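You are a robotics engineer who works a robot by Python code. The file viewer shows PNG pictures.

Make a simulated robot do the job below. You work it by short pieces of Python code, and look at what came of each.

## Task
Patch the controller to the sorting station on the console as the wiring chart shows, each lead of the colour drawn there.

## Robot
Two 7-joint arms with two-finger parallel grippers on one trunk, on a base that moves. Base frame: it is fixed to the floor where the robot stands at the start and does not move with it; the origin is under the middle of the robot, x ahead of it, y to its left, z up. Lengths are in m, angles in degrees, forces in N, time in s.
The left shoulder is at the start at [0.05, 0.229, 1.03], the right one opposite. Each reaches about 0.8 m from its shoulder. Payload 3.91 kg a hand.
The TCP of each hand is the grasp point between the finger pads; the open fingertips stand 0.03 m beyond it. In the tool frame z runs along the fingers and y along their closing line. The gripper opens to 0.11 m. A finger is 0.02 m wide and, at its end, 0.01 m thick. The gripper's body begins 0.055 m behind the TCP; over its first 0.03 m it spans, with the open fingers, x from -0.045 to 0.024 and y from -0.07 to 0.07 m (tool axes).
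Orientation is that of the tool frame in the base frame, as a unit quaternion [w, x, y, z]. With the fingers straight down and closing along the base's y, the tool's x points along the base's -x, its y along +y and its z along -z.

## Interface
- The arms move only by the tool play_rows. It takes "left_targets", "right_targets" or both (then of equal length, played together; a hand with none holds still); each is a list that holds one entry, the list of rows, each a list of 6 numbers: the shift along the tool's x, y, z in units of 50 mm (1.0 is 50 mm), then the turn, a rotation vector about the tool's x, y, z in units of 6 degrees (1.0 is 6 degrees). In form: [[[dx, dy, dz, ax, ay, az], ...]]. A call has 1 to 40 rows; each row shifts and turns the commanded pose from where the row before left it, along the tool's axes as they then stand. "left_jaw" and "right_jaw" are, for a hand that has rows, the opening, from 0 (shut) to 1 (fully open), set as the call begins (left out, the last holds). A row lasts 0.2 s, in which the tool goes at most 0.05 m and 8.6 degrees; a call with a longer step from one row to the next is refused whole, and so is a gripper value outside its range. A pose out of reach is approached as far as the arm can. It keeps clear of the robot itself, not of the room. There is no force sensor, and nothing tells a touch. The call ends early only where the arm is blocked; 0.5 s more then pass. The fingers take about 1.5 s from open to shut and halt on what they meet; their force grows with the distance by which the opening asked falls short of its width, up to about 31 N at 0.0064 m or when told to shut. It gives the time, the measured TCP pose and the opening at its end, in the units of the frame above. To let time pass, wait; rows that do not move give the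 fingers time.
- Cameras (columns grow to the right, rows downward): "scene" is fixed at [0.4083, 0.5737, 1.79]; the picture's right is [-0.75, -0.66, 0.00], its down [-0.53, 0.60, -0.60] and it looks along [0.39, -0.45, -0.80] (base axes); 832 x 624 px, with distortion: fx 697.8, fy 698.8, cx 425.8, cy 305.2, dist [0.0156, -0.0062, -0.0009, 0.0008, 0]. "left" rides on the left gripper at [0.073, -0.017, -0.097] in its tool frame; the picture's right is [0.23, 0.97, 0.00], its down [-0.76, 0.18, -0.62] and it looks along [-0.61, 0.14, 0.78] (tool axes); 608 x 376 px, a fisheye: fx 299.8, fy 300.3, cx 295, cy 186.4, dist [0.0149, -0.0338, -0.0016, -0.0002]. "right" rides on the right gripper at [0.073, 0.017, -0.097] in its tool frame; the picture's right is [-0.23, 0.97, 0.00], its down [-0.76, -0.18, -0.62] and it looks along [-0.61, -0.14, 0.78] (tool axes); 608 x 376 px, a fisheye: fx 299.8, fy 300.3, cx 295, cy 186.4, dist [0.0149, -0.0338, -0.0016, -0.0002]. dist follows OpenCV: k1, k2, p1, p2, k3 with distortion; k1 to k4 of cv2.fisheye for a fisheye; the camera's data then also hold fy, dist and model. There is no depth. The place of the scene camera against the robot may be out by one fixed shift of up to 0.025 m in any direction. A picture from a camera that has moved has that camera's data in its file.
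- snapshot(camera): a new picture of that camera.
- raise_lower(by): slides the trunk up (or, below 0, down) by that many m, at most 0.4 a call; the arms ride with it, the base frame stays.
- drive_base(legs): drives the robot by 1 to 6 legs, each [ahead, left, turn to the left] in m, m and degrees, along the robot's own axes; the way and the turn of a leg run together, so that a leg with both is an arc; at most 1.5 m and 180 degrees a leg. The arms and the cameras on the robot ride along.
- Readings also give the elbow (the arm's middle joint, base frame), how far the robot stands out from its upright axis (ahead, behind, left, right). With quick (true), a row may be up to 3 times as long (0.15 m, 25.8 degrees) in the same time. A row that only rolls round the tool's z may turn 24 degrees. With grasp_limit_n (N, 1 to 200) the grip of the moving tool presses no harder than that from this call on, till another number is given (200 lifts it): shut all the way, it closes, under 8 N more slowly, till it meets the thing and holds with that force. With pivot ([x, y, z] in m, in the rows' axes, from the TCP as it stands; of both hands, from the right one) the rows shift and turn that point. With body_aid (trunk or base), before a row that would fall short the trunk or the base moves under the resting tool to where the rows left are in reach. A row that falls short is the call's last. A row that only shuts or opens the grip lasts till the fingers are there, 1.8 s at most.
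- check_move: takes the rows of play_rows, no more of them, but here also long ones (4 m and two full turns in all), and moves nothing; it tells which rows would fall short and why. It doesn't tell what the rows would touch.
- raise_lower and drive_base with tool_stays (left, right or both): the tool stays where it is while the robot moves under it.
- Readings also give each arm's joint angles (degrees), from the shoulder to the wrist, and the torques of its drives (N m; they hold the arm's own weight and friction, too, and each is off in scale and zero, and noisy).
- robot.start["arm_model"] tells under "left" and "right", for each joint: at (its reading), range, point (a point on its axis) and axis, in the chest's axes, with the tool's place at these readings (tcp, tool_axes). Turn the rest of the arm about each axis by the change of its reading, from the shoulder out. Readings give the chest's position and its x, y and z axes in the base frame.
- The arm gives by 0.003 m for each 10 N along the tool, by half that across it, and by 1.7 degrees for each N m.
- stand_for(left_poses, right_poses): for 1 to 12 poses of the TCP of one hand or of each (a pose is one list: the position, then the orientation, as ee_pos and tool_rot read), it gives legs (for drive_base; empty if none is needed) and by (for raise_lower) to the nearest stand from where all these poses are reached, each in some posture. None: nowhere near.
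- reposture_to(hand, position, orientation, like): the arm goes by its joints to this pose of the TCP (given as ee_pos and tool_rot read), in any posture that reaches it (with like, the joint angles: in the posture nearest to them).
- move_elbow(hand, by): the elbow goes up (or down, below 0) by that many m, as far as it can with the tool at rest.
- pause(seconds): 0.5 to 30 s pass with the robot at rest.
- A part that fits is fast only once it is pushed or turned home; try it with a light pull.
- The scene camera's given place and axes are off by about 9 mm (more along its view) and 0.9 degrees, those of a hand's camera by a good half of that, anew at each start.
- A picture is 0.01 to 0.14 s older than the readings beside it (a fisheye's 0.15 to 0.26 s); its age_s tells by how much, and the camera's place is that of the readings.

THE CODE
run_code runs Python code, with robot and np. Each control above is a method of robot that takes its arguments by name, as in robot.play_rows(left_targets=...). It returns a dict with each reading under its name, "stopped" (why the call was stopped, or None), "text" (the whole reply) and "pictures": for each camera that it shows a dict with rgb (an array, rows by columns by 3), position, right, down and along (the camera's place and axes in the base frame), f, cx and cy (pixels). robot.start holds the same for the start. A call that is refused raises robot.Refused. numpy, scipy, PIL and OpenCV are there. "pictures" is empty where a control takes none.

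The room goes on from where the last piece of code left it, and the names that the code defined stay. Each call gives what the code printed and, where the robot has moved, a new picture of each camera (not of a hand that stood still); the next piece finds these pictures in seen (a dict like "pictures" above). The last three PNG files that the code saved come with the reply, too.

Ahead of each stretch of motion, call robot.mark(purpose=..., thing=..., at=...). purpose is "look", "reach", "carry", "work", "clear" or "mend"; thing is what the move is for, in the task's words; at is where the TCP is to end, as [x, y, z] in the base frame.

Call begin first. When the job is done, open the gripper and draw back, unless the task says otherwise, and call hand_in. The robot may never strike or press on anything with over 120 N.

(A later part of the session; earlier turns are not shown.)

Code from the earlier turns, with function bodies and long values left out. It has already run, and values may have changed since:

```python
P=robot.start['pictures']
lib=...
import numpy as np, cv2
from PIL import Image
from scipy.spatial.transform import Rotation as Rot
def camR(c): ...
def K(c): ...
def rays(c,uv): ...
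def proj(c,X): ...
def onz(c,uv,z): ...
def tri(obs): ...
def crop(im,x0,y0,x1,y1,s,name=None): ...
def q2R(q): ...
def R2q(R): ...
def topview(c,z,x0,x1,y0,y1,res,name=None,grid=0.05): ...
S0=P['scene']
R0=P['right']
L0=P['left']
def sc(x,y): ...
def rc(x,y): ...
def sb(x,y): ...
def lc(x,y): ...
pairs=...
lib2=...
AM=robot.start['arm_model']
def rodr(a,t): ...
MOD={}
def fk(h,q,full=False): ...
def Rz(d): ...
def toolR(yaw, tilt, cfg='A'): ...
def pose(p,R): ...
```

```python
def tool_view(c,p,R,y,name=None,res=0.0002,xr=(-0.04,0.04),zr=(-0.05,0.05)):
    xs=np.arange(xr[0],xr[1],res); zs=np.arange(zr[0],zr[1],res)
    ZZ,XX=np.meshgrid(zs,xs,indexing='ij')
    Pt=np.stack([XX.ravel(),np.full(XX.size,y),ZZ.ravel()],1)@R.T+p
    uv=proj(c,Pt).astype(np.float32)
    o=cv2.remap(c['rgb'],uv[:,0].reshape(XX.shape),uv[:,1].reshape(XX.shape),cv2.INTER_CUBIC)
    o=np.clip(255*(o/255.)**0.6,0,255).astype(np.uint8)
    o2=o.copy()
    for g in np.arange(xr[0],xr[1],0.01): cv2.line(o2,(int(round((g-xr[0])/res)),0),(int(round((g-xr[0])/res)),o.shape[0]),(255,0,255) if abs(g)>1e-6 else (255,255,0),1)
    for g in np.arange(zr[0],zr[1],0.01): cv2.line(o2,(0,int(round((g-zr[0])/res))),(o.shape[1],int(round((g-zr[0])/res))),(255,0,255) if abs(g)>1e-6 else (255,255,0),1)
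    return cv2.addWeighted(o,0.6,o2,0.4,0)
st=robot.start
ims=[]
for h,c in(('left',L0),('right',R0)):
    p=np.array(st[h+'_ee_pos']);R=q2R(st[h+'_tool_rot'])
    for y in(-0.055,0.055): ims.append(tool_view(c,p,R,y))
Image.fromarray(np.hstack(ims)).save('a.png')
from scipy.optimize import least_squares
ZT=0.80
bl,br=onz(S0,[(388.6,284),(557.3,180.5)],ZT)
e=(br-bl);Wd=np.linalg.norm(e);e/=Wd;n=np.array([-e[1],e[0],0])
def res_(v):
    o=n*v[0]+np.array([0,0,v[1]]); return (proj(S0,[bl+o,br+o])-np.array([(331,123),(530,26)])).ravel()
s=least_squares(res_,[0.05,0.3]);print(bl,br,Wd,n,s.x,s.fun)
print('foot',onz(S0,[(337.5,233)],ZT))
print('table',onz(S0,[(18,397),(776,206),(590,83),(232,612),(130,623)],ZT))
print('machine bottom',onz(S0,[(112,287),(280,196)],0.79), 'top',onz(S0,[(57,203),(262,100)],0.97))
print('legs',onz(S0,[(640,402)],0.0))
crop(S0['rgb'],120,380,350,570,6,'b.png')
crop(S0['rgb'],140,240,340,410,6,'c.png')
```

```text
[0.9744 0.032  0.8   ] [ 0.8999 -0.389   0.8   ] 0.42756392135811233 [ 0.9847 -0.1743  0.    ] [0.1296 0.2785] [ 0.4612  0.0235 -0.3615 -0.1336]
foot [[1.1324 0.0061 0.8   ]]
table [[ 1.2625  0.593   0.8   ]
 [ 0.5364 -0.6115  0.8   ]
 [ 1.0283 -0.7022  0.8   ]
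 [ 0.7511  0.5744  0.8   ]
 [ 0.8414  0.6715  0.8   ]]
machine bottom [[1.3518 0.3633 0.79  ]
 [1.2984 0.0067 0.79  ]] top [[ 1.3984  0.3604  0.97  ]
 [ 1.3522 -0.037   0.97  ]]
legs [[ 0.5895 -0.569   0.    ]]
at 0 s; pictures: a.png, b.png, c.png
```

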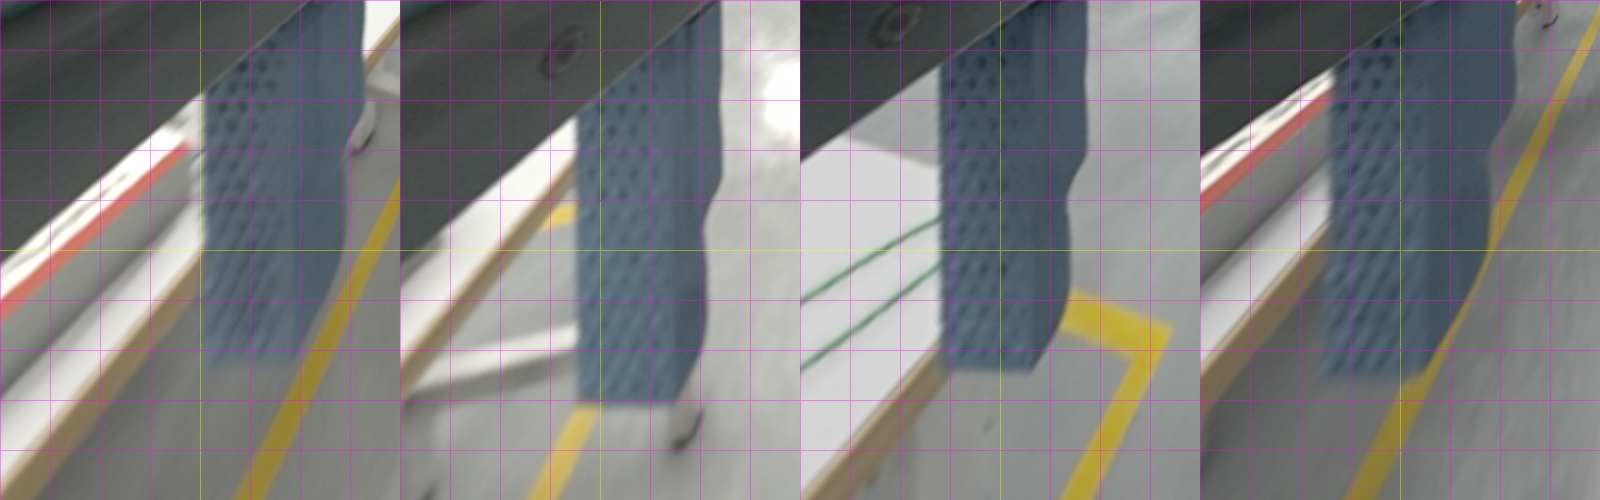

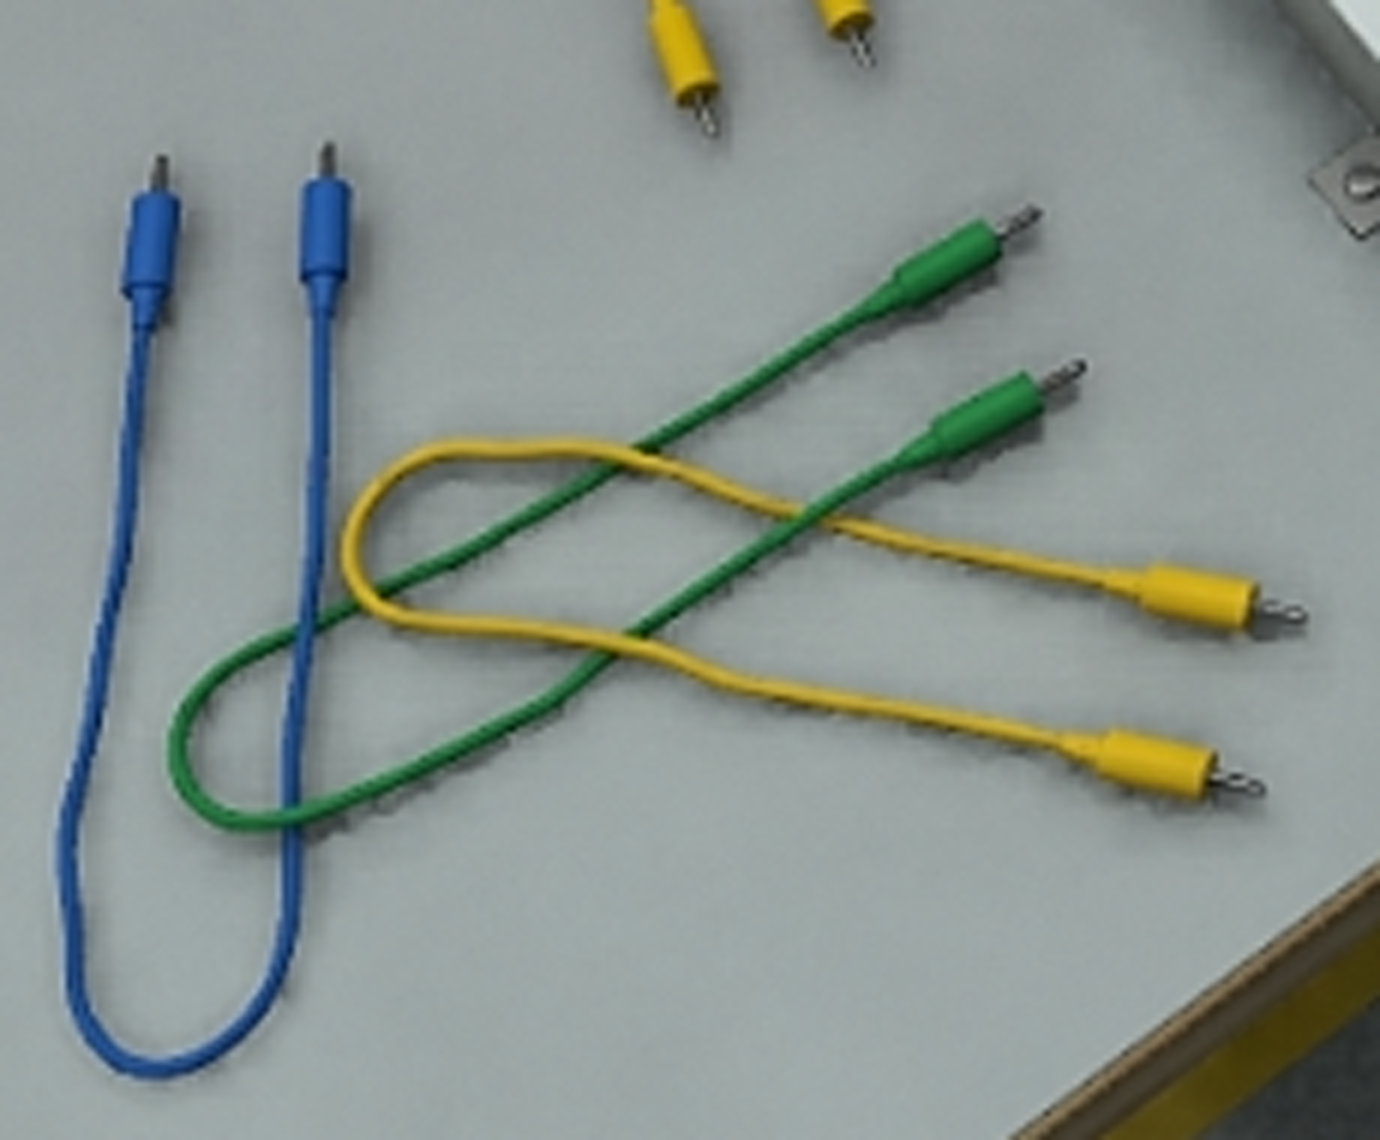

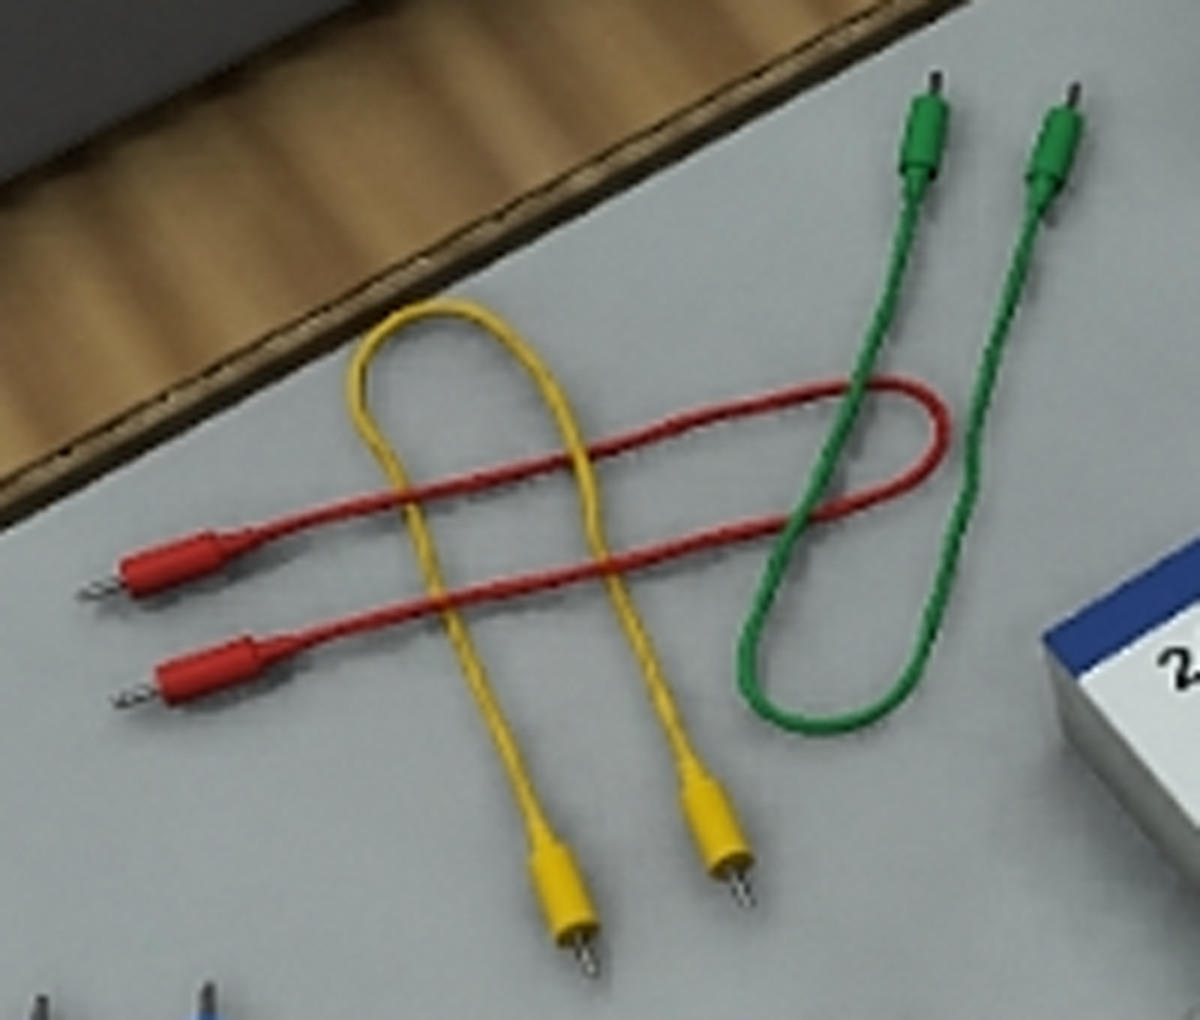

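```python
lib3=r'''
HD=-10.1
def T2B(U,V,z=0.): return Rz(HD)@np.array([U,V,z],float)
def B2T(p): return np.asarray(p,float)@Rz(HD)
RNG=MOD['left']['rng']
def Ry_(t): c,s=np.cos(t),np.sin(t); return np.array([[c,0,s],[0,1,0],[-s,0,c]])
def ik_all(h,p,R,psis=np.radians(np.arange(-180,180,6))):
    """p,R in chest frame. returns array of q (deg), elbow pts, psi"""
    sg=1 if h=='left' else -1
    S=np.array([0.05,0.229*sg,0]); W=p-0.19*R[:,2]; d=W-S; D=np.linalg.norm(d)
    a=np.array([0.02,0,-0.31]); b=np.array([-0.02,0,-0.30]); la=np.linalg.norm(a); lb=np.linalg.norm(b)
    cs=(D*D-la*la-lb*lb)/(2*la*lb)
    if abs(cs)>1: return np.zeros((0,7)),np.zeros((0,3)),np.zeros(0)
    q4=np.arccos(cs)+np.arctan2(0.02,0.31)+np.arctan2(0.02,0.30)
    R4=Ry_(-q4); w=a+R4@b; w/=np.linalg.norm(w)
    e1=a-w*(a@w); e1/=np.linalg.norm(e1); F0=np.stack([w,e1,np.cross(w,e1)],1)
    n=d/D; r1=np.array([0,0,-1.])+n*n[2]
    if np.linalg.norm(r1)<1e-6: r1=np.array([-1.,0,0])
    r1/=np.linalg.norm(r1); r2=np.cross(n,r1)*sg
    E=np.cos(psis)[:,None]*r1+np.sin(psis)[:,None]*r2
    F=np.stack([np.broadcast_to(n,E.shape),E,np.cross(n,E)],2)
    Rs=F@F0.T
    # Rs = Ry(-q1) Rx(sg*q2) Rz(q3)
    out=[];el=[];ps=[]
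    b2=np.arcsin(np.clip(-Rs[:,1,2],-1,1)); a1=np.arctan2(Rs[:,0,2],Rs[:,2,2]); c3=np.arctan2(Rs[:,1,0],Rs[:,1,1])
    Rw=np.transpose(Rs@R4,(0,2,1))@(R@np.diag([-1.,1,-1]))
    # Rw = Rz(q5) Ry(-q6) Rz(q7)
    be=np.arccos(np.clip(Rw[:,2,2],-1,1)); al=np.arctan2(Rw[:,1,2],Rw[:,0,2]); ga=np.arctan2(Rw[:,2,1],-Rw[:,2,0])
    wr=lambda x:(x+np.pi)%(2*np.pi)-np.pi
    for s1 in(0,1):
        A1,B2,C3=(a1,b2,c3) if s1==0 else (a1+np.pi,np.pi-b2,c3+np.pi)
        for s2 in(0,1):
            AL,BE,GA=(al,be,ga) if s2==0 else (al+np.pi,-be,ga+np.pi)
            q=np.degrees(np.stack([wr(-A1),wr(sg*B2),wr(C3),np.full(len(psis),q4),wr(AL),-BE,wr(GA)],1))
            ok=np.all((q>=RNG[:,0])&(q<=RNG[:,1]),1)
            out.append(q[ok]); el.append((S+Rs@a)[ok]); ps.append(np.degrees(psis)[ok])
    return np.vstack(out),np.vstack(el),np.concatenate(ps)
def margin(q):
    m=np.minimum(q-RNG[:,0],RNG[:,1]-q); m[...,3]=np.minimum(RNG[3,1]-q[...,3],q[...,3]-15)
    return m.min(-1)
def chest(stand):
    U,V,hd,z=stand
    return T2B(U,V,z),Rz(HD+hd)
def segbox(a,b,lo,hi,n=8):
    t=np.linspace(0,1,n)[:,None,None]; P_=a[None]*(1-t)+b[None]*t
    return np.linalg.norm(np.maximum(np.maximum(lo-P_,P_-hi),0),axis=2).min(0)
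def sols(h,p,R,stand):
    c,Rc=chest(stand) if len(stand)==4 else stand
    pc=Rc.T@(p-c); Rr=Rc.T@R
    q,el,ps=ik_all(h,pc,Rr)
    if len(q)==0: return q,el,ps,np.zeros(0),np.zeros(0)
    W=np.broadcast_to(pc-0.19*Rr[:,2],el.shape); S=np.broadcast_to(np.array([0.05,0.229*(1 if h=='left' else -1),0]),el.shape)
    clr=np.minimum(segbox(el,W,np.array([-0.15,-0.15,-0.8]),np.array([0.11,0.15,0.25]))-0.05,segbox(S*0.4+el*0.6,el,np.array([-0.15,-0.15,-0.8]),np.array([0.11,0.15,0.25]))-0.06)
    eT=B2T(el@Rc.T+c); wT=B2T(W@Rc.T+c); sT=B2T(S@Rc.T+c)
    for lo,hi in BOXES:
        clr=np.minimum(clr,np.minimum(segbox(eT,wT,lo,hi)-0.05,segbox(sT,eT,lo,hi)-0.07))
    return q,el@Rc.T+c,ps,margin(q),clr
BOXES=[(np.array([0.637,-0.51,0.7]),np.array([1.9,0.81,0.805])),(np.array([0.69,-0.11,0.7]),np.array([0.895,0.4,0.90])),
 (np.array([0.954,-0.225,0.7]),np.array([1.12,0.2,0.9])),(np.array([1.0,-0.225,0.7]),np.array([1.09,0.2,0.99])),(np.array([1.04,-0.225,0.7]),np.array([1.09,0.2,1.08])),
 (np.array([1.26,0.2,0.7]),np.array([1.7,0.65,1.02]))]
def best(h,p,R,stand):
    q,el,ps,m,clr=sols(h,p,R,stand)
    ok=clr>0.015
    if not ok.any(): return -1,None
    i=np.argmax(np.where(ok,m,-9)); return m[i],q[i]
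'''
open('lib3.py','w').write(lib3); exec(lib3)
for h in('left','right'):
    p,R=fk(h,MOD[h]['at']); q,el,ps=ik_all(h,p,R,np.radians(np.arange(-180,180,1)))
    i=np.abs(q-MOD[h]['at']).sum(1).argmin(); print(q[i],MOD[h]['at'],ps[i])
def b6(x,y): return (120+(x+.5)/6-.5,380+(y+.5)/6-.5)
def c6(x,y): return (140+(x+.5)/6-.5,240+(y+.5)/6-.5)
px={'blue':[(b6(157,195),b6(148,290)),(b6(327,183),b6(323,275))],
'gLn':[(b6(992,238),b6(897,290)),(b6(1035,392),b6(938,440))],
'yLn':[(b6(1252,607),b6(1145,587)),(b6(1207,773),b6(1103,753))],
'red':[(c6(125,578),c6(218,550)),(c6(163,688),c6(256,658))],
'yLf':[(c6(577,933),c6(547,848)),(c6(733,862),c6(701,785))],
'gLf':[(c6(931,98),c6(917,170)),(c6(1067,110),c6(1047,180))],
'gR1':[(sc(120,450),sc(180,425)),(sc(177,521),sc(237,497))],
'yR1':[(sc(376,655),sc(372,600)),(sc(491,660),sc(480,605))],
'gR2':[(sc(530,473),sc(595,462)),(sc(578,550),sc(645,538))],
'yR2':[(sc(123,127),sc(190,131)),(sc(128,197),sc(195,198))]}
PL={}
for k,v in px.items():
    PL[k]=[]
    for a,b in v:
        A,B=onz(S0,[a,b],0.807); c=(A+B)/2; yaw=np.degrees(np.arctan2(*(A-B)[[1,0]]))
        PL[k].append((c,yaw)); print(k,B2T(c),round(yaw-HD),round(np.linalg.norm(A-B),4))
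```

```text
[113.0085   8.1588 -67.6412  87.8531 -65.9165 114.5432 -90.4024] [112.39   7.9  -66.85  87.86 -66.48 115.16 -90.1 ] 88.0
[  -7.5461  122.9885  -30.4632  110.282  -128.0686  -95.8741  -33.522 ] [  -7.58  122.96   30.51  110.27  -51.95   95.9  -146.46] 108.0
blue [0.9696 0.6642 0.807 ] -30 0.0277
blue [0.9452 0.6274 0.807 ] -29 0.027
gLn [0.8358 0.5066 0.807 ] -95 0.0272
gLn [0.7926 0.5206 0.807 ] -99 0.0264
yLn [0.7188 0.5052 0.807 ] -139 0.0273
yLn [0.6902 0.5365 0.807 ] -140 0.026
red [1.0965 0.5626 0.807 ] 73 0.026
red [1.0563 0.5708 0.807 ] 74 0.0257
yLf [0.9343 0.5285 0.807 ] 167 0.0288
yLf [0.9265 0.4854 0.807 ] 168 0.027
gLf [1.0992 0.311  0.807 ] -41 0.0287
gLf [1.0701 0.2816 0.807 ] -46 0.028
gR1 [ 0.9133 -0.1894  0.807 ] 80 0.0288
gR1 [ 0.8717 -0.1789  0.807 ] 79 0.0279
yR1 [ 0.7889 -0.1837  0.807 ] 136 0.028
yR1 [ 0.761  -0.2146  0.807 ] 140 0.0278
gR2 [ 0.8007 -0.3035  0.807 ] 64 0.0271
gR2 [ 0.7615 -0.2868  0.807 ] 65 0.0276
yR2 [ 1.0427 -0.3226  0.807 ] 46 0.0283
yR2 [ 1.0105 -0.2933  0.807 ] 50 0.028
at 0 s; pictures: none, as the robot has not moved
```

```python
def pickpose(c,yaw,th):
    R=toolR(yaw,th,'up'); return c-R@np.array([-0.005,0,0.024]),R
import itertools,time
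t0=time.time()
Vs=np.arange(-0.5,0.81,0.1)
for th in (50,):
  for k in PL:
    c=(PL[k][0][0]+PL[k][1][0])/2; yaw=(PL[k][0][1]+PL[k][1][1])/2
    p,R=pickpose(c,yaw,th)
    print(k,B2T(c)[:2],round(yaw-HD))
    for z in (1.05,1.2):
      for h in('left','right'):
        print('   ',z,h[0],' '.join('%3d'%best(h,p,R,(0.46,V,0,z))[0] for V in Vs))
print(Vs,time.time()-t0)
```

```text
blue [0.9574 0.6458] -29
    1.05 l  -1  -1  -1  -1  -1  21  59  47  32  23  20  24  34  25
    1.05 r  -1  -1  -1  -1  -1  -1  -1  -1  -1  -1  -1  13  24  23
    1.2 l  -1  -1  -1  -1  -1  -1  39  64  49  40  37  40  41  23
    1.2 r  -1  -1  -1  -1  -1  -1  -1  -1  -1  -1  -1  14  24  31
gLn [0.8142 0.5136] -97
    1.05 l  -1  -1  -1  -1  -1  14  28  41  30  24  25  31  34  16
    1.05 r  -1  -1  -1  -1  -1  -1  -1  -1  -1  -1   0  13  14  12
    1.2 l  -1  -1  -1  -1  -1   9  39  51  47  41  41  48  31  12
    1.2 r  -1  -1  -1  -1  -1  -1  -1  -1  -1  -1  -1  12  14  13
yLn [0.7045 0.5209] -140
    1.05 l  -1  -1  -1  -1   2  18  23  26  25  22  25  35  25   6
    1.05 r  -1  -1  -1  -1  -1  -1  -1  -1  -1  -1  12  21  20  13
    1.2 l  -1  -1  -1  -1  -1  19  26  35  41  39  42  41  23   2
    1.2 r  -1  -1  -1  -1  -1  -1  -1  -1  -1  -1  10  22  21  19
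red [1.0764 0.5667] 74
    1.05 l  -1  -1  -1  -1  12  39  31  25  22  19  -1  -1  -1  -1
    1.05 r  -1  -1  -1  -1  -1  -1  -1  -1  -1  19  37  51  50  42
    1.2 l  -1  -1  -1  -1  -1   6  26  30  22  -1  -1  -1  -1  -1
    1.2 r  -1  -1  -1  -1  -1  -1  -1  -1  -1  -1  18  29  28  14
yLf [0.9304 0.507 ] 167
    1.05 l  -1  -1  -1  -1  -1  -1   3   5   2  -1  -1  -1  -1  -1
    1.05 r  -1  -1  -1  -1  -1  -1  -1  -1  -1  -1  -1   5   4   0
    1.2 l  -1  -1  -1  -1  -1  -1  -1  -1  -1  -1  -1  -1  -1  -1
    1.2 r  -1  -1  -1  -1  -1  -1  -1  -1  -1  -1  -1  -1  -1  -1
gLf [1.0846 0.2963] -43
    1.05 l  -1  -1  -1  12  46  62  58  56  46  32  13  -1  -1  -1
    1.05 r  -1  -1  -1  -1  -1  -1  -1  -1  10  26  29  33  41  52
    1.2 l  -1  -1  -1  -1  21  43  53  54  37  25  -1  -1  -1  -1
    1.2 r  -1  -1  -1  -1  -1  -1  -1  -1  -1  22  37  43  52  45
gR1 [ 0.8925 -0.1842] 79
    1.05 l  12  14  15   4  -1  -1  -1  -1  -1  -1  -1  -1  -1  -1
    1.05 r   8  28  41  32  30  34  44  45  29  -1  -1  -1  -1  -1
    1.2 l  17  15  15   4  -1  -1  -1  -1  -1  -1  -1  -1  -1  -1
    1.2 r   2  24  42  49  46  50  60  50  15  -1  -1  -1  -1  -1
yR1 [ 0.7749 -0.1992] 138
    1.05 l  10  15  16   9  -1  -1  -1  -1  -1  -1  -1  -1  -1  -1
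    1.05 r  -1  20  38  42  37  33  24  16  10  -1  -1  -1  -1  -1
    1.2 l  17  18  17   8  -1  -1  -1  -1  -1  -1  -1  -1  -1  -1
    1.2 r  -1  14  33  48  46  39  33  25  14  -1  -1  -1  -1  -1
gR2 [ 0.7811 -0.2951] 64
    1.05 l  11  14   2  -1  -1  -1  -1  -1  -1  -1  -1  -1  -1  -1
    1.05 r  26  14   3  -1   5  17  34  42  29  -1  -1  -1  -1  -1
    1.2 l  10  13   3  -1  -1  -1  -1  -1  -1  -1  -1  -1  -1  -1
    1.2 r  28  31  22  20  24  34  38  46  10  -1  -1  -1  -1  -1
yR2 [ 1.0266 -0.3079] 48
    1.05 l  23  23  10  -1  -1  -1  -1  -1  -1  -1  -1  -1  -1  -1
    1.05 r  22  38  41  43  46  55  57  29  -1  -1  -1  -1  -1  -1
    1.2 l  28  23   1  -1  -1  -1  -1  -1  -1  -1  -1  -1  -1  -1
    1.2 r  16  34  36  52  63  56  37  -1  -1  -1  -1  -1  -1  -1
[-0.5 -0.4 -0.3 -0.2 -0.1 -0.   0.1  0.2  0.3  0.4  0.5  0.6  0.7  0.8] 0.24659013748168945
at 0 s; pictures: none, as the robot has not moved
```

```python
lib3=lib3.replace("wr(C3),np.full(len(psis),q4),wr(AL),-BE,wr(GA)]","wr(sg*C3),np.full(len(psis),q4),wr(sg*AL),-BE,wr(sg*GA)]")
open('lib3.py','w').write(lib3); exec(lib3)
for h in('right',):
    p,R=fk(h,MOD[h]['at']); q,el,ps=ik_all(h,p,R,np.radians(np.arange(-180,180,1)))
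    i=np.abs(q-MOD[h]['at']).sum(1).argmin(); print(q[i],MOD[h]['at'],ps[i])
def sock0(row,col): return T2B(0.841 if row=='C' else 0.739,0.356-0.047*col,0.85)
def inspose(s,chi,phi,up=0.018):
    R=toolR(chi+HD,phi,'dn'); return s+np.array([0,0,up])-R@np.array([-0.005,0,0.024]),R
for stand in [(0.38,0.15,0,1.1),(0.38,0.15,0,1.2),(0.44,0.15,0,1.1),(0.44,0.15,0,1.2)]:
    print(stand)
    for h,row,chis in(('left','C',(-60,-85)),('right','S',(0,25,50)),('right','C',(60,85)),('left','S',(0,-25,-50))):
        for chi in chis:
            print('   ',h[0],row,'%4d'%chi,' '.join('%3d'%best(h,*inspose(sock0(row,c),chi,40),stand)[0] for c in range(10)))
for U in(0.38,0.41,0.44,0.47):
  for z in(1.05,1.15):
    print(U,z,end=': ')
    for k in PL:
        h='left' if 'R' not in k else 'right'
        print(k,[int(max(best(h,*pickpose(c,yaw,50),(U,V,0,z))[0] for c,yaw in PL[k])) for V in(0.1,0.2,0.3)],end=' ')
    print()
```

```text
[  -7.5461  122.9885   30.4632  110.282   -51.9314   95.8741 -146.478 ] [  -7.58  122.96   30.51  110.27  -51.95   95.9  -146.46] 108.0
(0.38, 0.15, 0, 1.1)
    l C  -60  29  26  25  26  28  31  36  39  30  21
    l C  -85  43  41  39  39  40  43  47  39  31  23
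    r S    0  -1   6  12  17  16   8   2  -1  -1  -1
    r S   25   9  17  24  16   8   2  -1  -1  -1  -1
    r S   50  19  28  21  14   8   4   1   0   1   4
    r C   60  24  32  40  35  30  27  26  25  27  29
    r C   85  25  33  41  46  42  40  39  39  41  44
    l S    0  -1  -1  -1   3  10  18  16  11   4  -1
    l S  -25  -1  -1  -1  -1   3  10  18  23  15   7
    l S  -50   3   1   0   1   5   9  15  22  26  17
(0.38, 0.15, 0, 1.2)
    l C  -60  36  34  33  34  36  39  43  38  29  20
    l C  -85  51  48  47  47  48  51  45  37  29  20
    r S    0  -1   9  14  18  23  17  11   7   4   2
    r S   25  11  20  27  24  17  12   8   5   4   5
    r S   50  21  30  29  22  17  13  11  10  11  13
    r C   60  22  31  39  42  38  35  33  33  34  37
    r C   85  22  31  39  47  50  47  46  47  48  52
    l S    0   2   4   8  13  19  21  18  12   6  -1
    l S  -25   5   4   5   8  13  19  26  26  18   9
    l S  -50  13  10  10  11  14  18  24  30  28  19
(0.44, 0.15, 0, 1.1)
    l C  -60  16  13  12  13  15  19  24  30  30  22
    l C  -85  29  27  25  25  27  29  34  39  34  25
    r S    0  -1  -1  -1  -1  -1  -1  -1  -1  -1  -1
    r S   25  -1  -1  -1  -1  -1  -1  -1  -1  -1  -1
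    r S   50  16  21  13   5  -1  -1  -1  -1  -1  -1
    r C   60  24  33  29  23  18  15  13  13  14  17
    r C   85  27  36  38  32  29  26  25  25  27  30
    l S    0  -1  -1  -1  -1  -1  -1  -1  -1  -1  -1
    l S  -25  -1  -1  -1  -1  -1  -1  -1  -1  -1  -1
    l S  -50  -1  -1  -1  -1  -1   0   7  15  22  14
(0.44, 0.15, 0, 1.2)
    l C  -60  24  22  21  22  24  27  32  38  31  22
    l C  -85  37  34  33  33  34  37  41  41  32  24
    r S    0  -1  -1  -1  -1  -1  -1  -1  -1  -1  -1
    r S   25  -1  -1  -1  -1  -1  -1  -1  -1  -1  -1
    r S   50  19  28  21  14   9   4   2   1   2   5
    r C   60  24  33  36  31  26  23  21  21  22  25
    r C   85  26  34  43  40  36  34  33  33  35  38
    l S    0  -1  -1  -1  -1  -1  -1  -1  -1  -1  -1
    l S  -25  -1  -1  -1  -1  -1  -1  -1  -1  -1  -1
    l S  -50   4   1   1   2   5  10  16  23  26  17
0.38 1.05: blue [48, 58, 55] gLn [26, 40, 52] yLn [15, 20, 29] red [16, 21, 12] yLf [-1, -1, -1] gLf [43, 48, 37] gR1 [56, 43, 24] yR1 [20, 11, -1] gR2 [51, 48, 26] yR2 [36, -1, -1] 
0.38 1.15: blue [36, 60, 63] gLn [30, 45, 55] yLn [18, 28, 36] red [-1, -1, -1] yLf [-1, -1, -1] gLf [35, 36, 29] gR1 [59, 43, -1] yR1 [25, 15, -1] gR2 [60, 51, 12] yR2 [21, -1, -1] 
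0.41 1.05: blue [56, 63, 48] gLn [29, 43, 44] yLn [18, 22, 32] red [35, 29, 25] yLf [-1, -1, -1] gLf [50, 56, 42] gR1 [52, 45, 29] yR1 [22, 13, 3] gR2 [45, 47, 29] yR2 [47, 14, -1] 
0.41 1.15: blue [45, 61, 57] gLn [33, 47, 54] yLn [21, 30, 37] red [19, 24, 15] yLf [-1, -1, -1] gLf [47, 49, 37] gR1 [59, 50, 20] yR1 [28, 19, 0] gR2 [55, 48, 23] yR2 [35, -1, -1] 
0.44 1.05: blue [62, 58, 41] gLn [29, 42, 38] yLn [21, 26, 31] red [32, 30, 25] yLf [-1, -1, -1] gLf [61, 59, 46] gR1 [54, 46, 31] yR1 [24, 15, 9] gR2 [41, 46, 31] yR2 [57, 30, -1] 
0.44 1.15: blue [52, 60, 51] gLn [36, 50, 47] yLn [23, 31, 39] red [36, 31, 28] yLf [-1, -1, -1] gLf [58, 55, 42] gR1 [58, 52, 32] yR1 [30, 21, 10] gR2 [43, 49, 30] yR2 [46, 10, -1] 
0.47 1.05: blue [54, 52, 35] gLn [37, 42, 31] yLn [25, 32, 25] red [32, 26, 23] yLf [8, 7, 5] gLf [58, 56, 44] gR1 [48, 47, 32] yR1 [25, 18, 13] gR2 [37, 44, 32] yR2 [63, 41, -1] 
0.47 1.15: blue [58, 61, 45] gLn [38, 52, 41] yLn [22, 32, 35] red [36, 32, 28] yLf [-1, 9, 5] gLf [62, 51, 37] gR1 [57, 53, 38] yR1 [31, 24, 14] gR2 [46, 46, 34] yR2 [54, 27, -1]
at 0 s; pictures: none, as the robot has not moved
```

```python
offs=np.arange(0.3,-0.31,-0.1)
print('socket V - robot V',offs)
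for U in(0.30,0.35,0.40):
  for z in(1.15,1.25):
    print(U,z)
    for h,row,chis in(('right','C',(80,)),('left','S',(-20,-45,-65))):
        for chi in chis:
            print('   ',h[0],row,'%4d'%chi,' '.join('%3d'%best(h,*inspose(sock0(row,0),chi,40),(U,0.356-o,0,z))[0] for o in offs))
for U in(0.30,0.35,0.40):
  for z in(1.05,1.15,1.25):
    print(U,z,end=': ')
    for k in PL:
        h='left' if 'R' not in k else 'right'
        print(k,[int(max(best(h,*pickpose(c,yaw,50),(U,V,0,z))[0] for c,yaw in PL[k])) for V in((0.2,0.3,0.4) if h=='left' else (-0.1,0,0.1))],end=' ')
    print()
```

```text
socket V - robot V [ 0.3  0.2  0.1 -0.  -0.1 -0.2 -0.3]
0.3 1.15
    r C   80  -1  18  36  52  58  57  49
    l S  -20  16  11  14  23  29  11  -1
    l S  -45  27  19  18  23  35  21   1
    l S  -65  39  29  26  29  39  26   6
0.3 1.25
    r C   80  -1  11  31  47  57  53  40
    l S  -20  28  23  25  34  30  11  -1
    l S  -45  38  31  29  34  38  20  -1
    l S  -65  49  40  37  40  42  24   3
0.35 1.15
    r C   80   1  23  41  49  46  50  53
    l S  -20   8   2   5  15  27  10  -1
    l S  -45  19  10   8  14  26  20   2
    l S  -65  29  19  16  19  29  26   7
0.35 1.25
    r C   80  -1  19  37  53  57  61  57
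    l S  -20  20  15  18  26  30  11  -1
    l S  -45  30  22  21  26  37  21   1
    l S  -65  40  30  27  31  40  25   6
0.4 1.15
    r C   80   7  26  44  37  34  38  48
    l S  -20   0  -1  -1   8  21   8  -1
    l S  -45  11   1  -1   6  19  19   1
    l S  -65  21  10   6  10  21  25   7
0.4 1.25
    r C   80   2  24  41  47  45  49  59
    l S  -20  14   9  11  20  27  10  -1
    l S  -45  23  15  13  19  31  21   0
    l S  -65  32  22  19  22  32  26   7
0.3 1.05: blue [48, 63, 61] gLn [33, 44, 52] yLn [16, 25, 33] red [-1, -1, -1] yLf [-1, -1, -1] gLf [-1, -1, -1] gR1 [61, 58, 47] yR1 [25, 19, 10] gR2 [41, 51, 56] yR2 [33, 17, -1] 
0.3 1.15: blue [35, 53, 51] gLn [36, 48, 55] yLn [20, 30, 35] red [-1, -1, -1] yLf [-1, -1, -1] gLf [-1, -1, -1] gR1 [52, 48, 35] yR1 [27, 21, 10] gR2 [50, 60, 62] yR2 [15, -1, -1] 
0.3 1.25: blue [-1, 33, 44] gLn [0, 31, 40] yLn [21, 31, 37] red [-1, -1, -1] yLf [-1, -1, -1] gLf [-1, -1, -1] gR1 [31, 25, -1] yR1 [-1, -1, -1] gR2 [62, 62, 45] yR2 [-1, -1, -1] 
0.35 1.05: blue [62, 63, 53] gLn [38, 49, 55] yLn [20, 29, 37] red [-1, -1, -1] yLf [-1, -1, -1] gLf [35, 27, -1] gR1 [63, 57, 53] yR1 [34, 27, 18] gR2 [29, 40, 55] yR2 [54, 44, 21] 
0.35 1.15: blue [52, 61, 58] gLn [42, 52, 59] yLn [25, 34, 41] red [-1, -1, -1] yLf [-1, -1, -1] gLf [19, 4, -1] gR1 [61, 64, 53] yR1 [35, 30, 21] gR2 [39, 49, 62] yR2 [43, 31, -1] 
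0.35 1.25: blue [32, 50, 49] gLn [33, 49, 56] yLn [28, 35, 43] red [-1, -1, -1] yLf [-1, -1, -1] gLf [-1, -1, -1] gR1 [50, 46, 33] yR1 [34, 28, 13] gR2 [54, 63, 56] yR2 [17, -1, -1] 
0.4 1.05: blue [61, 50, 40] gLn [42, 47, 42] yLn [22, 31, 39] red [30, 25, 0] yLf [-1, -1, -1] gLf [54, 40, 23] gR1 [50, 54, 52] yR1 [39, 32, 23] gR2 [19, 30, 47] yR2 [61, 61, 44] 
0.4 1.15: blue [63, 60, 44] gLn [47, 56, 51] yLn [30, 36, 43] red [16, 4, -1] yLf [-1, -1, -1] gLf [45, 35, 17] gR1 [60, 64, 60] yR1 [40, 36, 27] gR2 [29, 40, 57] yR2 [60, 50, 31] 
0.4 1.25: blue [48, 63, 50] gLn [47, 59, 61] yLn [34, 41, 46] red [-1, -1, -1] yLf [-1, -1, -1] gLf [21, 8, -1] gR1 [62, 61, 50] yR1 [41, 36, 29] gR2 [45, 55, 62] yR2 [42, 29, -1]
at 0 s; pictures: none, as the robot has not moved
```

```python
LOG=[]   # every picture with the readings beside it
def keep(r,tag=''):
    for cam,c in r['pictures'].items():
        e=dict(cam=cam,c=c,tag=tag,i=len(LOG))
        if cam!='scene':
            e['p']=np.array(r[cam+'_ee_pos']); e['R']=q2R(r[cam+'_tool_rot']); e['w']=r[cam+'_width']
        e['base']=r['robot x, y, heading']
        LOG.append(e)
keep(robot.start,'start')
d=T2B(0.41,0.32); a=np.radians(HD+0.2)
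v=Rz(-HD/2+0.1)@d/(np.sin(a/2)/(a/2))
tgt=T2B(0.762,0.306,1.10)
robot.mark(purpose='reach',thing='red lead',at=[float(x) for x in tgt])
r=robot.drive_base(legs=[[float(v[0]),float(v[1]),HD+0.2]])
print(r['text']); print(list(r['pictures']), B2T([*r['robot x, y, heading'][:2],0]))
r2=robot.snapshot(camera='left'); print(r2.keys())
```

```text
clock: 3.1
left_ee_pos: [0.7986, 0.171, 1.1011]
left_tool_rot: [0.0, 0.088, 0.996, 0.001]
left_width: 0.1103
left_joint angles: [112.4, 7.9, -66.8, 87.9, -66.5, 115.2, -90.1]
left_joint torques: [9.76, 0.79, 4.18, -1.9, -0.1, 0.08, -0.01]
left_elbow: [0.8266, 0.4387, 1.1547]
right_ee_pos: [0.7383, -0.142, 1.0567]
right_tool_rot: [-0.001, 0.087, 0.996, 0.0]
right_width: 0.11
right_joint angles: [-7.6, 123.0, 30.5, 110.3, -51.9, 95.9, -146.5]
right_joint torques: [6.54, 6.12, 5.33, -3.74, -0.12, -0.04, 0.02]
right_elbow: [0.4603, -0.2456, 1.2055]
trunk travel left (down, up): [-0.25, 0.253]
robot x, y, heading: [0.4552, 0.2437, -10.3]
stands out: [0.406, 0.295, 0.317, 0.558]
chest position: [0.4547, 0.2463, 1.0297]
chest axes: [[0.9846, -0.1748, 0.0006], [0.1748, 0.9846, 0.0001], [-0.0006, 0.0, 1.0]]
[] [0.4054 0.3198 0.    ]
dict_keys(['stopped', 'text', 'taken', 'pictures'])
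at 3 s; pictures: scene, right, left
```

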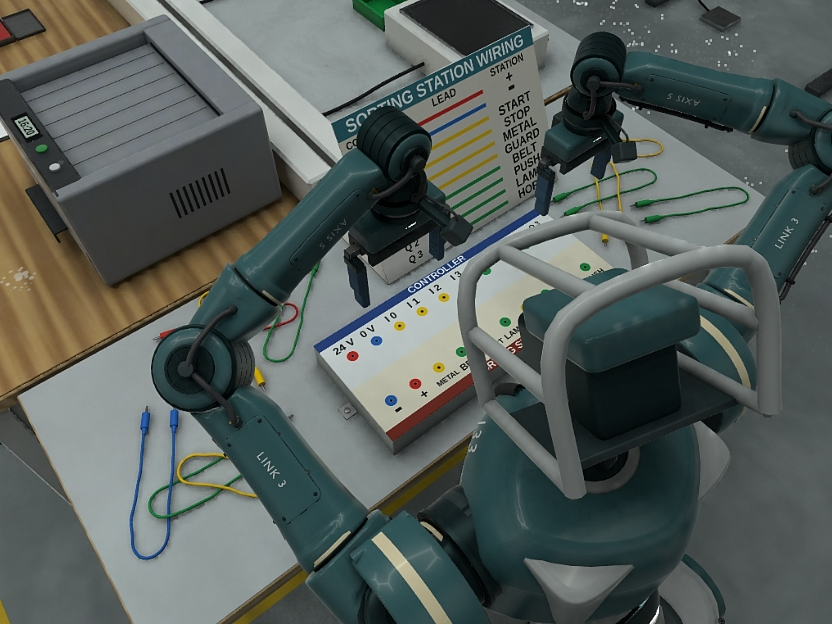

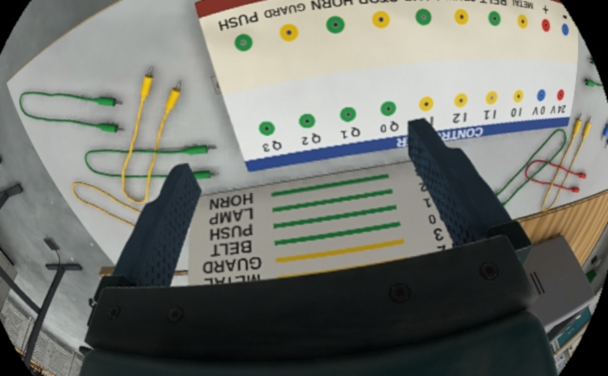

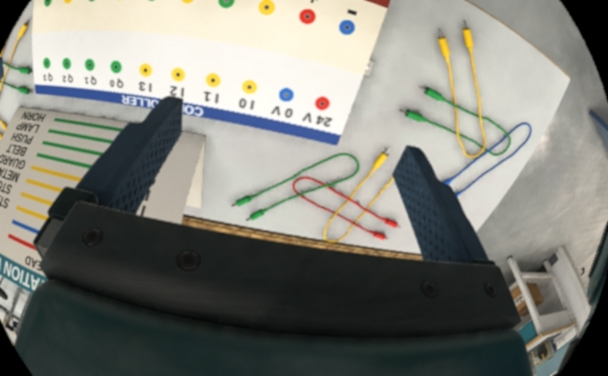

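```python
print({k:v for k,v in seen['left'].items() if k!='rgb'})
last=dict(r)
def keepseen(rd,tag='',pics=None):
    pics=pics or seen; out={}
    for cam,c in pics.items():
        e=dict(cam=cam,c=c,tag=tag,i=len(LOG))
        if cam!='scene':
            e['p']=np.array(rd[cam+'_ee_pos']); e['R']=q2R(rd[cam+'_tool_rot']); e['w']=rd[cam+'_width']
        e['base']=rd['robot x, y, heading']
        LOG.append(e); out[cam]=e
    return out
E=keepseen(r,'stand1')
for e in LOG:
    if e['cam']!='scene':
        c=e['c']; print(e['cam'],e['R'].T@(c['position']-e['p']),(e['R'].T@camR(c)).T.ravel())
a=topview(seen['left'],0.85,0.6,1.0,-0.3,0.3,0.0008,None,0.05)
b=topview(seen['right'],0.85,0.6,1.0,-0.3,0.3,0.0008,None,0.05)
Image.fromarray(np.hstack([a,b])).save('a.png')
crop(seen['left']['rgb'],220,10,560,260,4,'b.png')
crop(seen['right']['rgb'],10,50,240,240,5,'c.png')
```

```text
{'position': array([0.7234, 0.1664, 1.1972]), 'right': array([-0.0521,  0.9987, -0.0001]), 'down': array([0.7809, 0.0409, 0.6233]), 'along': array([ 0.6224,  0.0325, -0.782 ]), 'f': 299.8, 'cx': 295.0, 'cy': 186.4, 'fy': 300.3, 'dist': array([ 0.0149, -0.0338, -0.0016, -0.0002]), 'model': 'fisheye', 'age_s': 0.193}
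right [ 0.0731  0.0171 -0.0975] [-0.229   0.9733  0.0008 -0.7615 -0.1787 -0.6229 -0.6063 -0.1433  0.7823]
left [ 0.0745 -0.0177 -0.0959] [ 0.2294  0.9733 -0.0001 -0.7583  0.1788 -0.6269 -0.6102  0.144   0.7792]
right [ 0.0742  0.0185 -0.0964] [-0.2282  0.9736 -0.0024 -0.7594 -0.1795 -0.6255 -0.6094 -0.1409  0.7802]
left [ 0.0732 -0.0175 -0.0961] [ 0.2264  0.9741  0.0021 -0.7615  0.1784 -0.6231 -0.6072  0.1396  0.7822]
at 3 s; pictures: a.png, b.png, c.png
```

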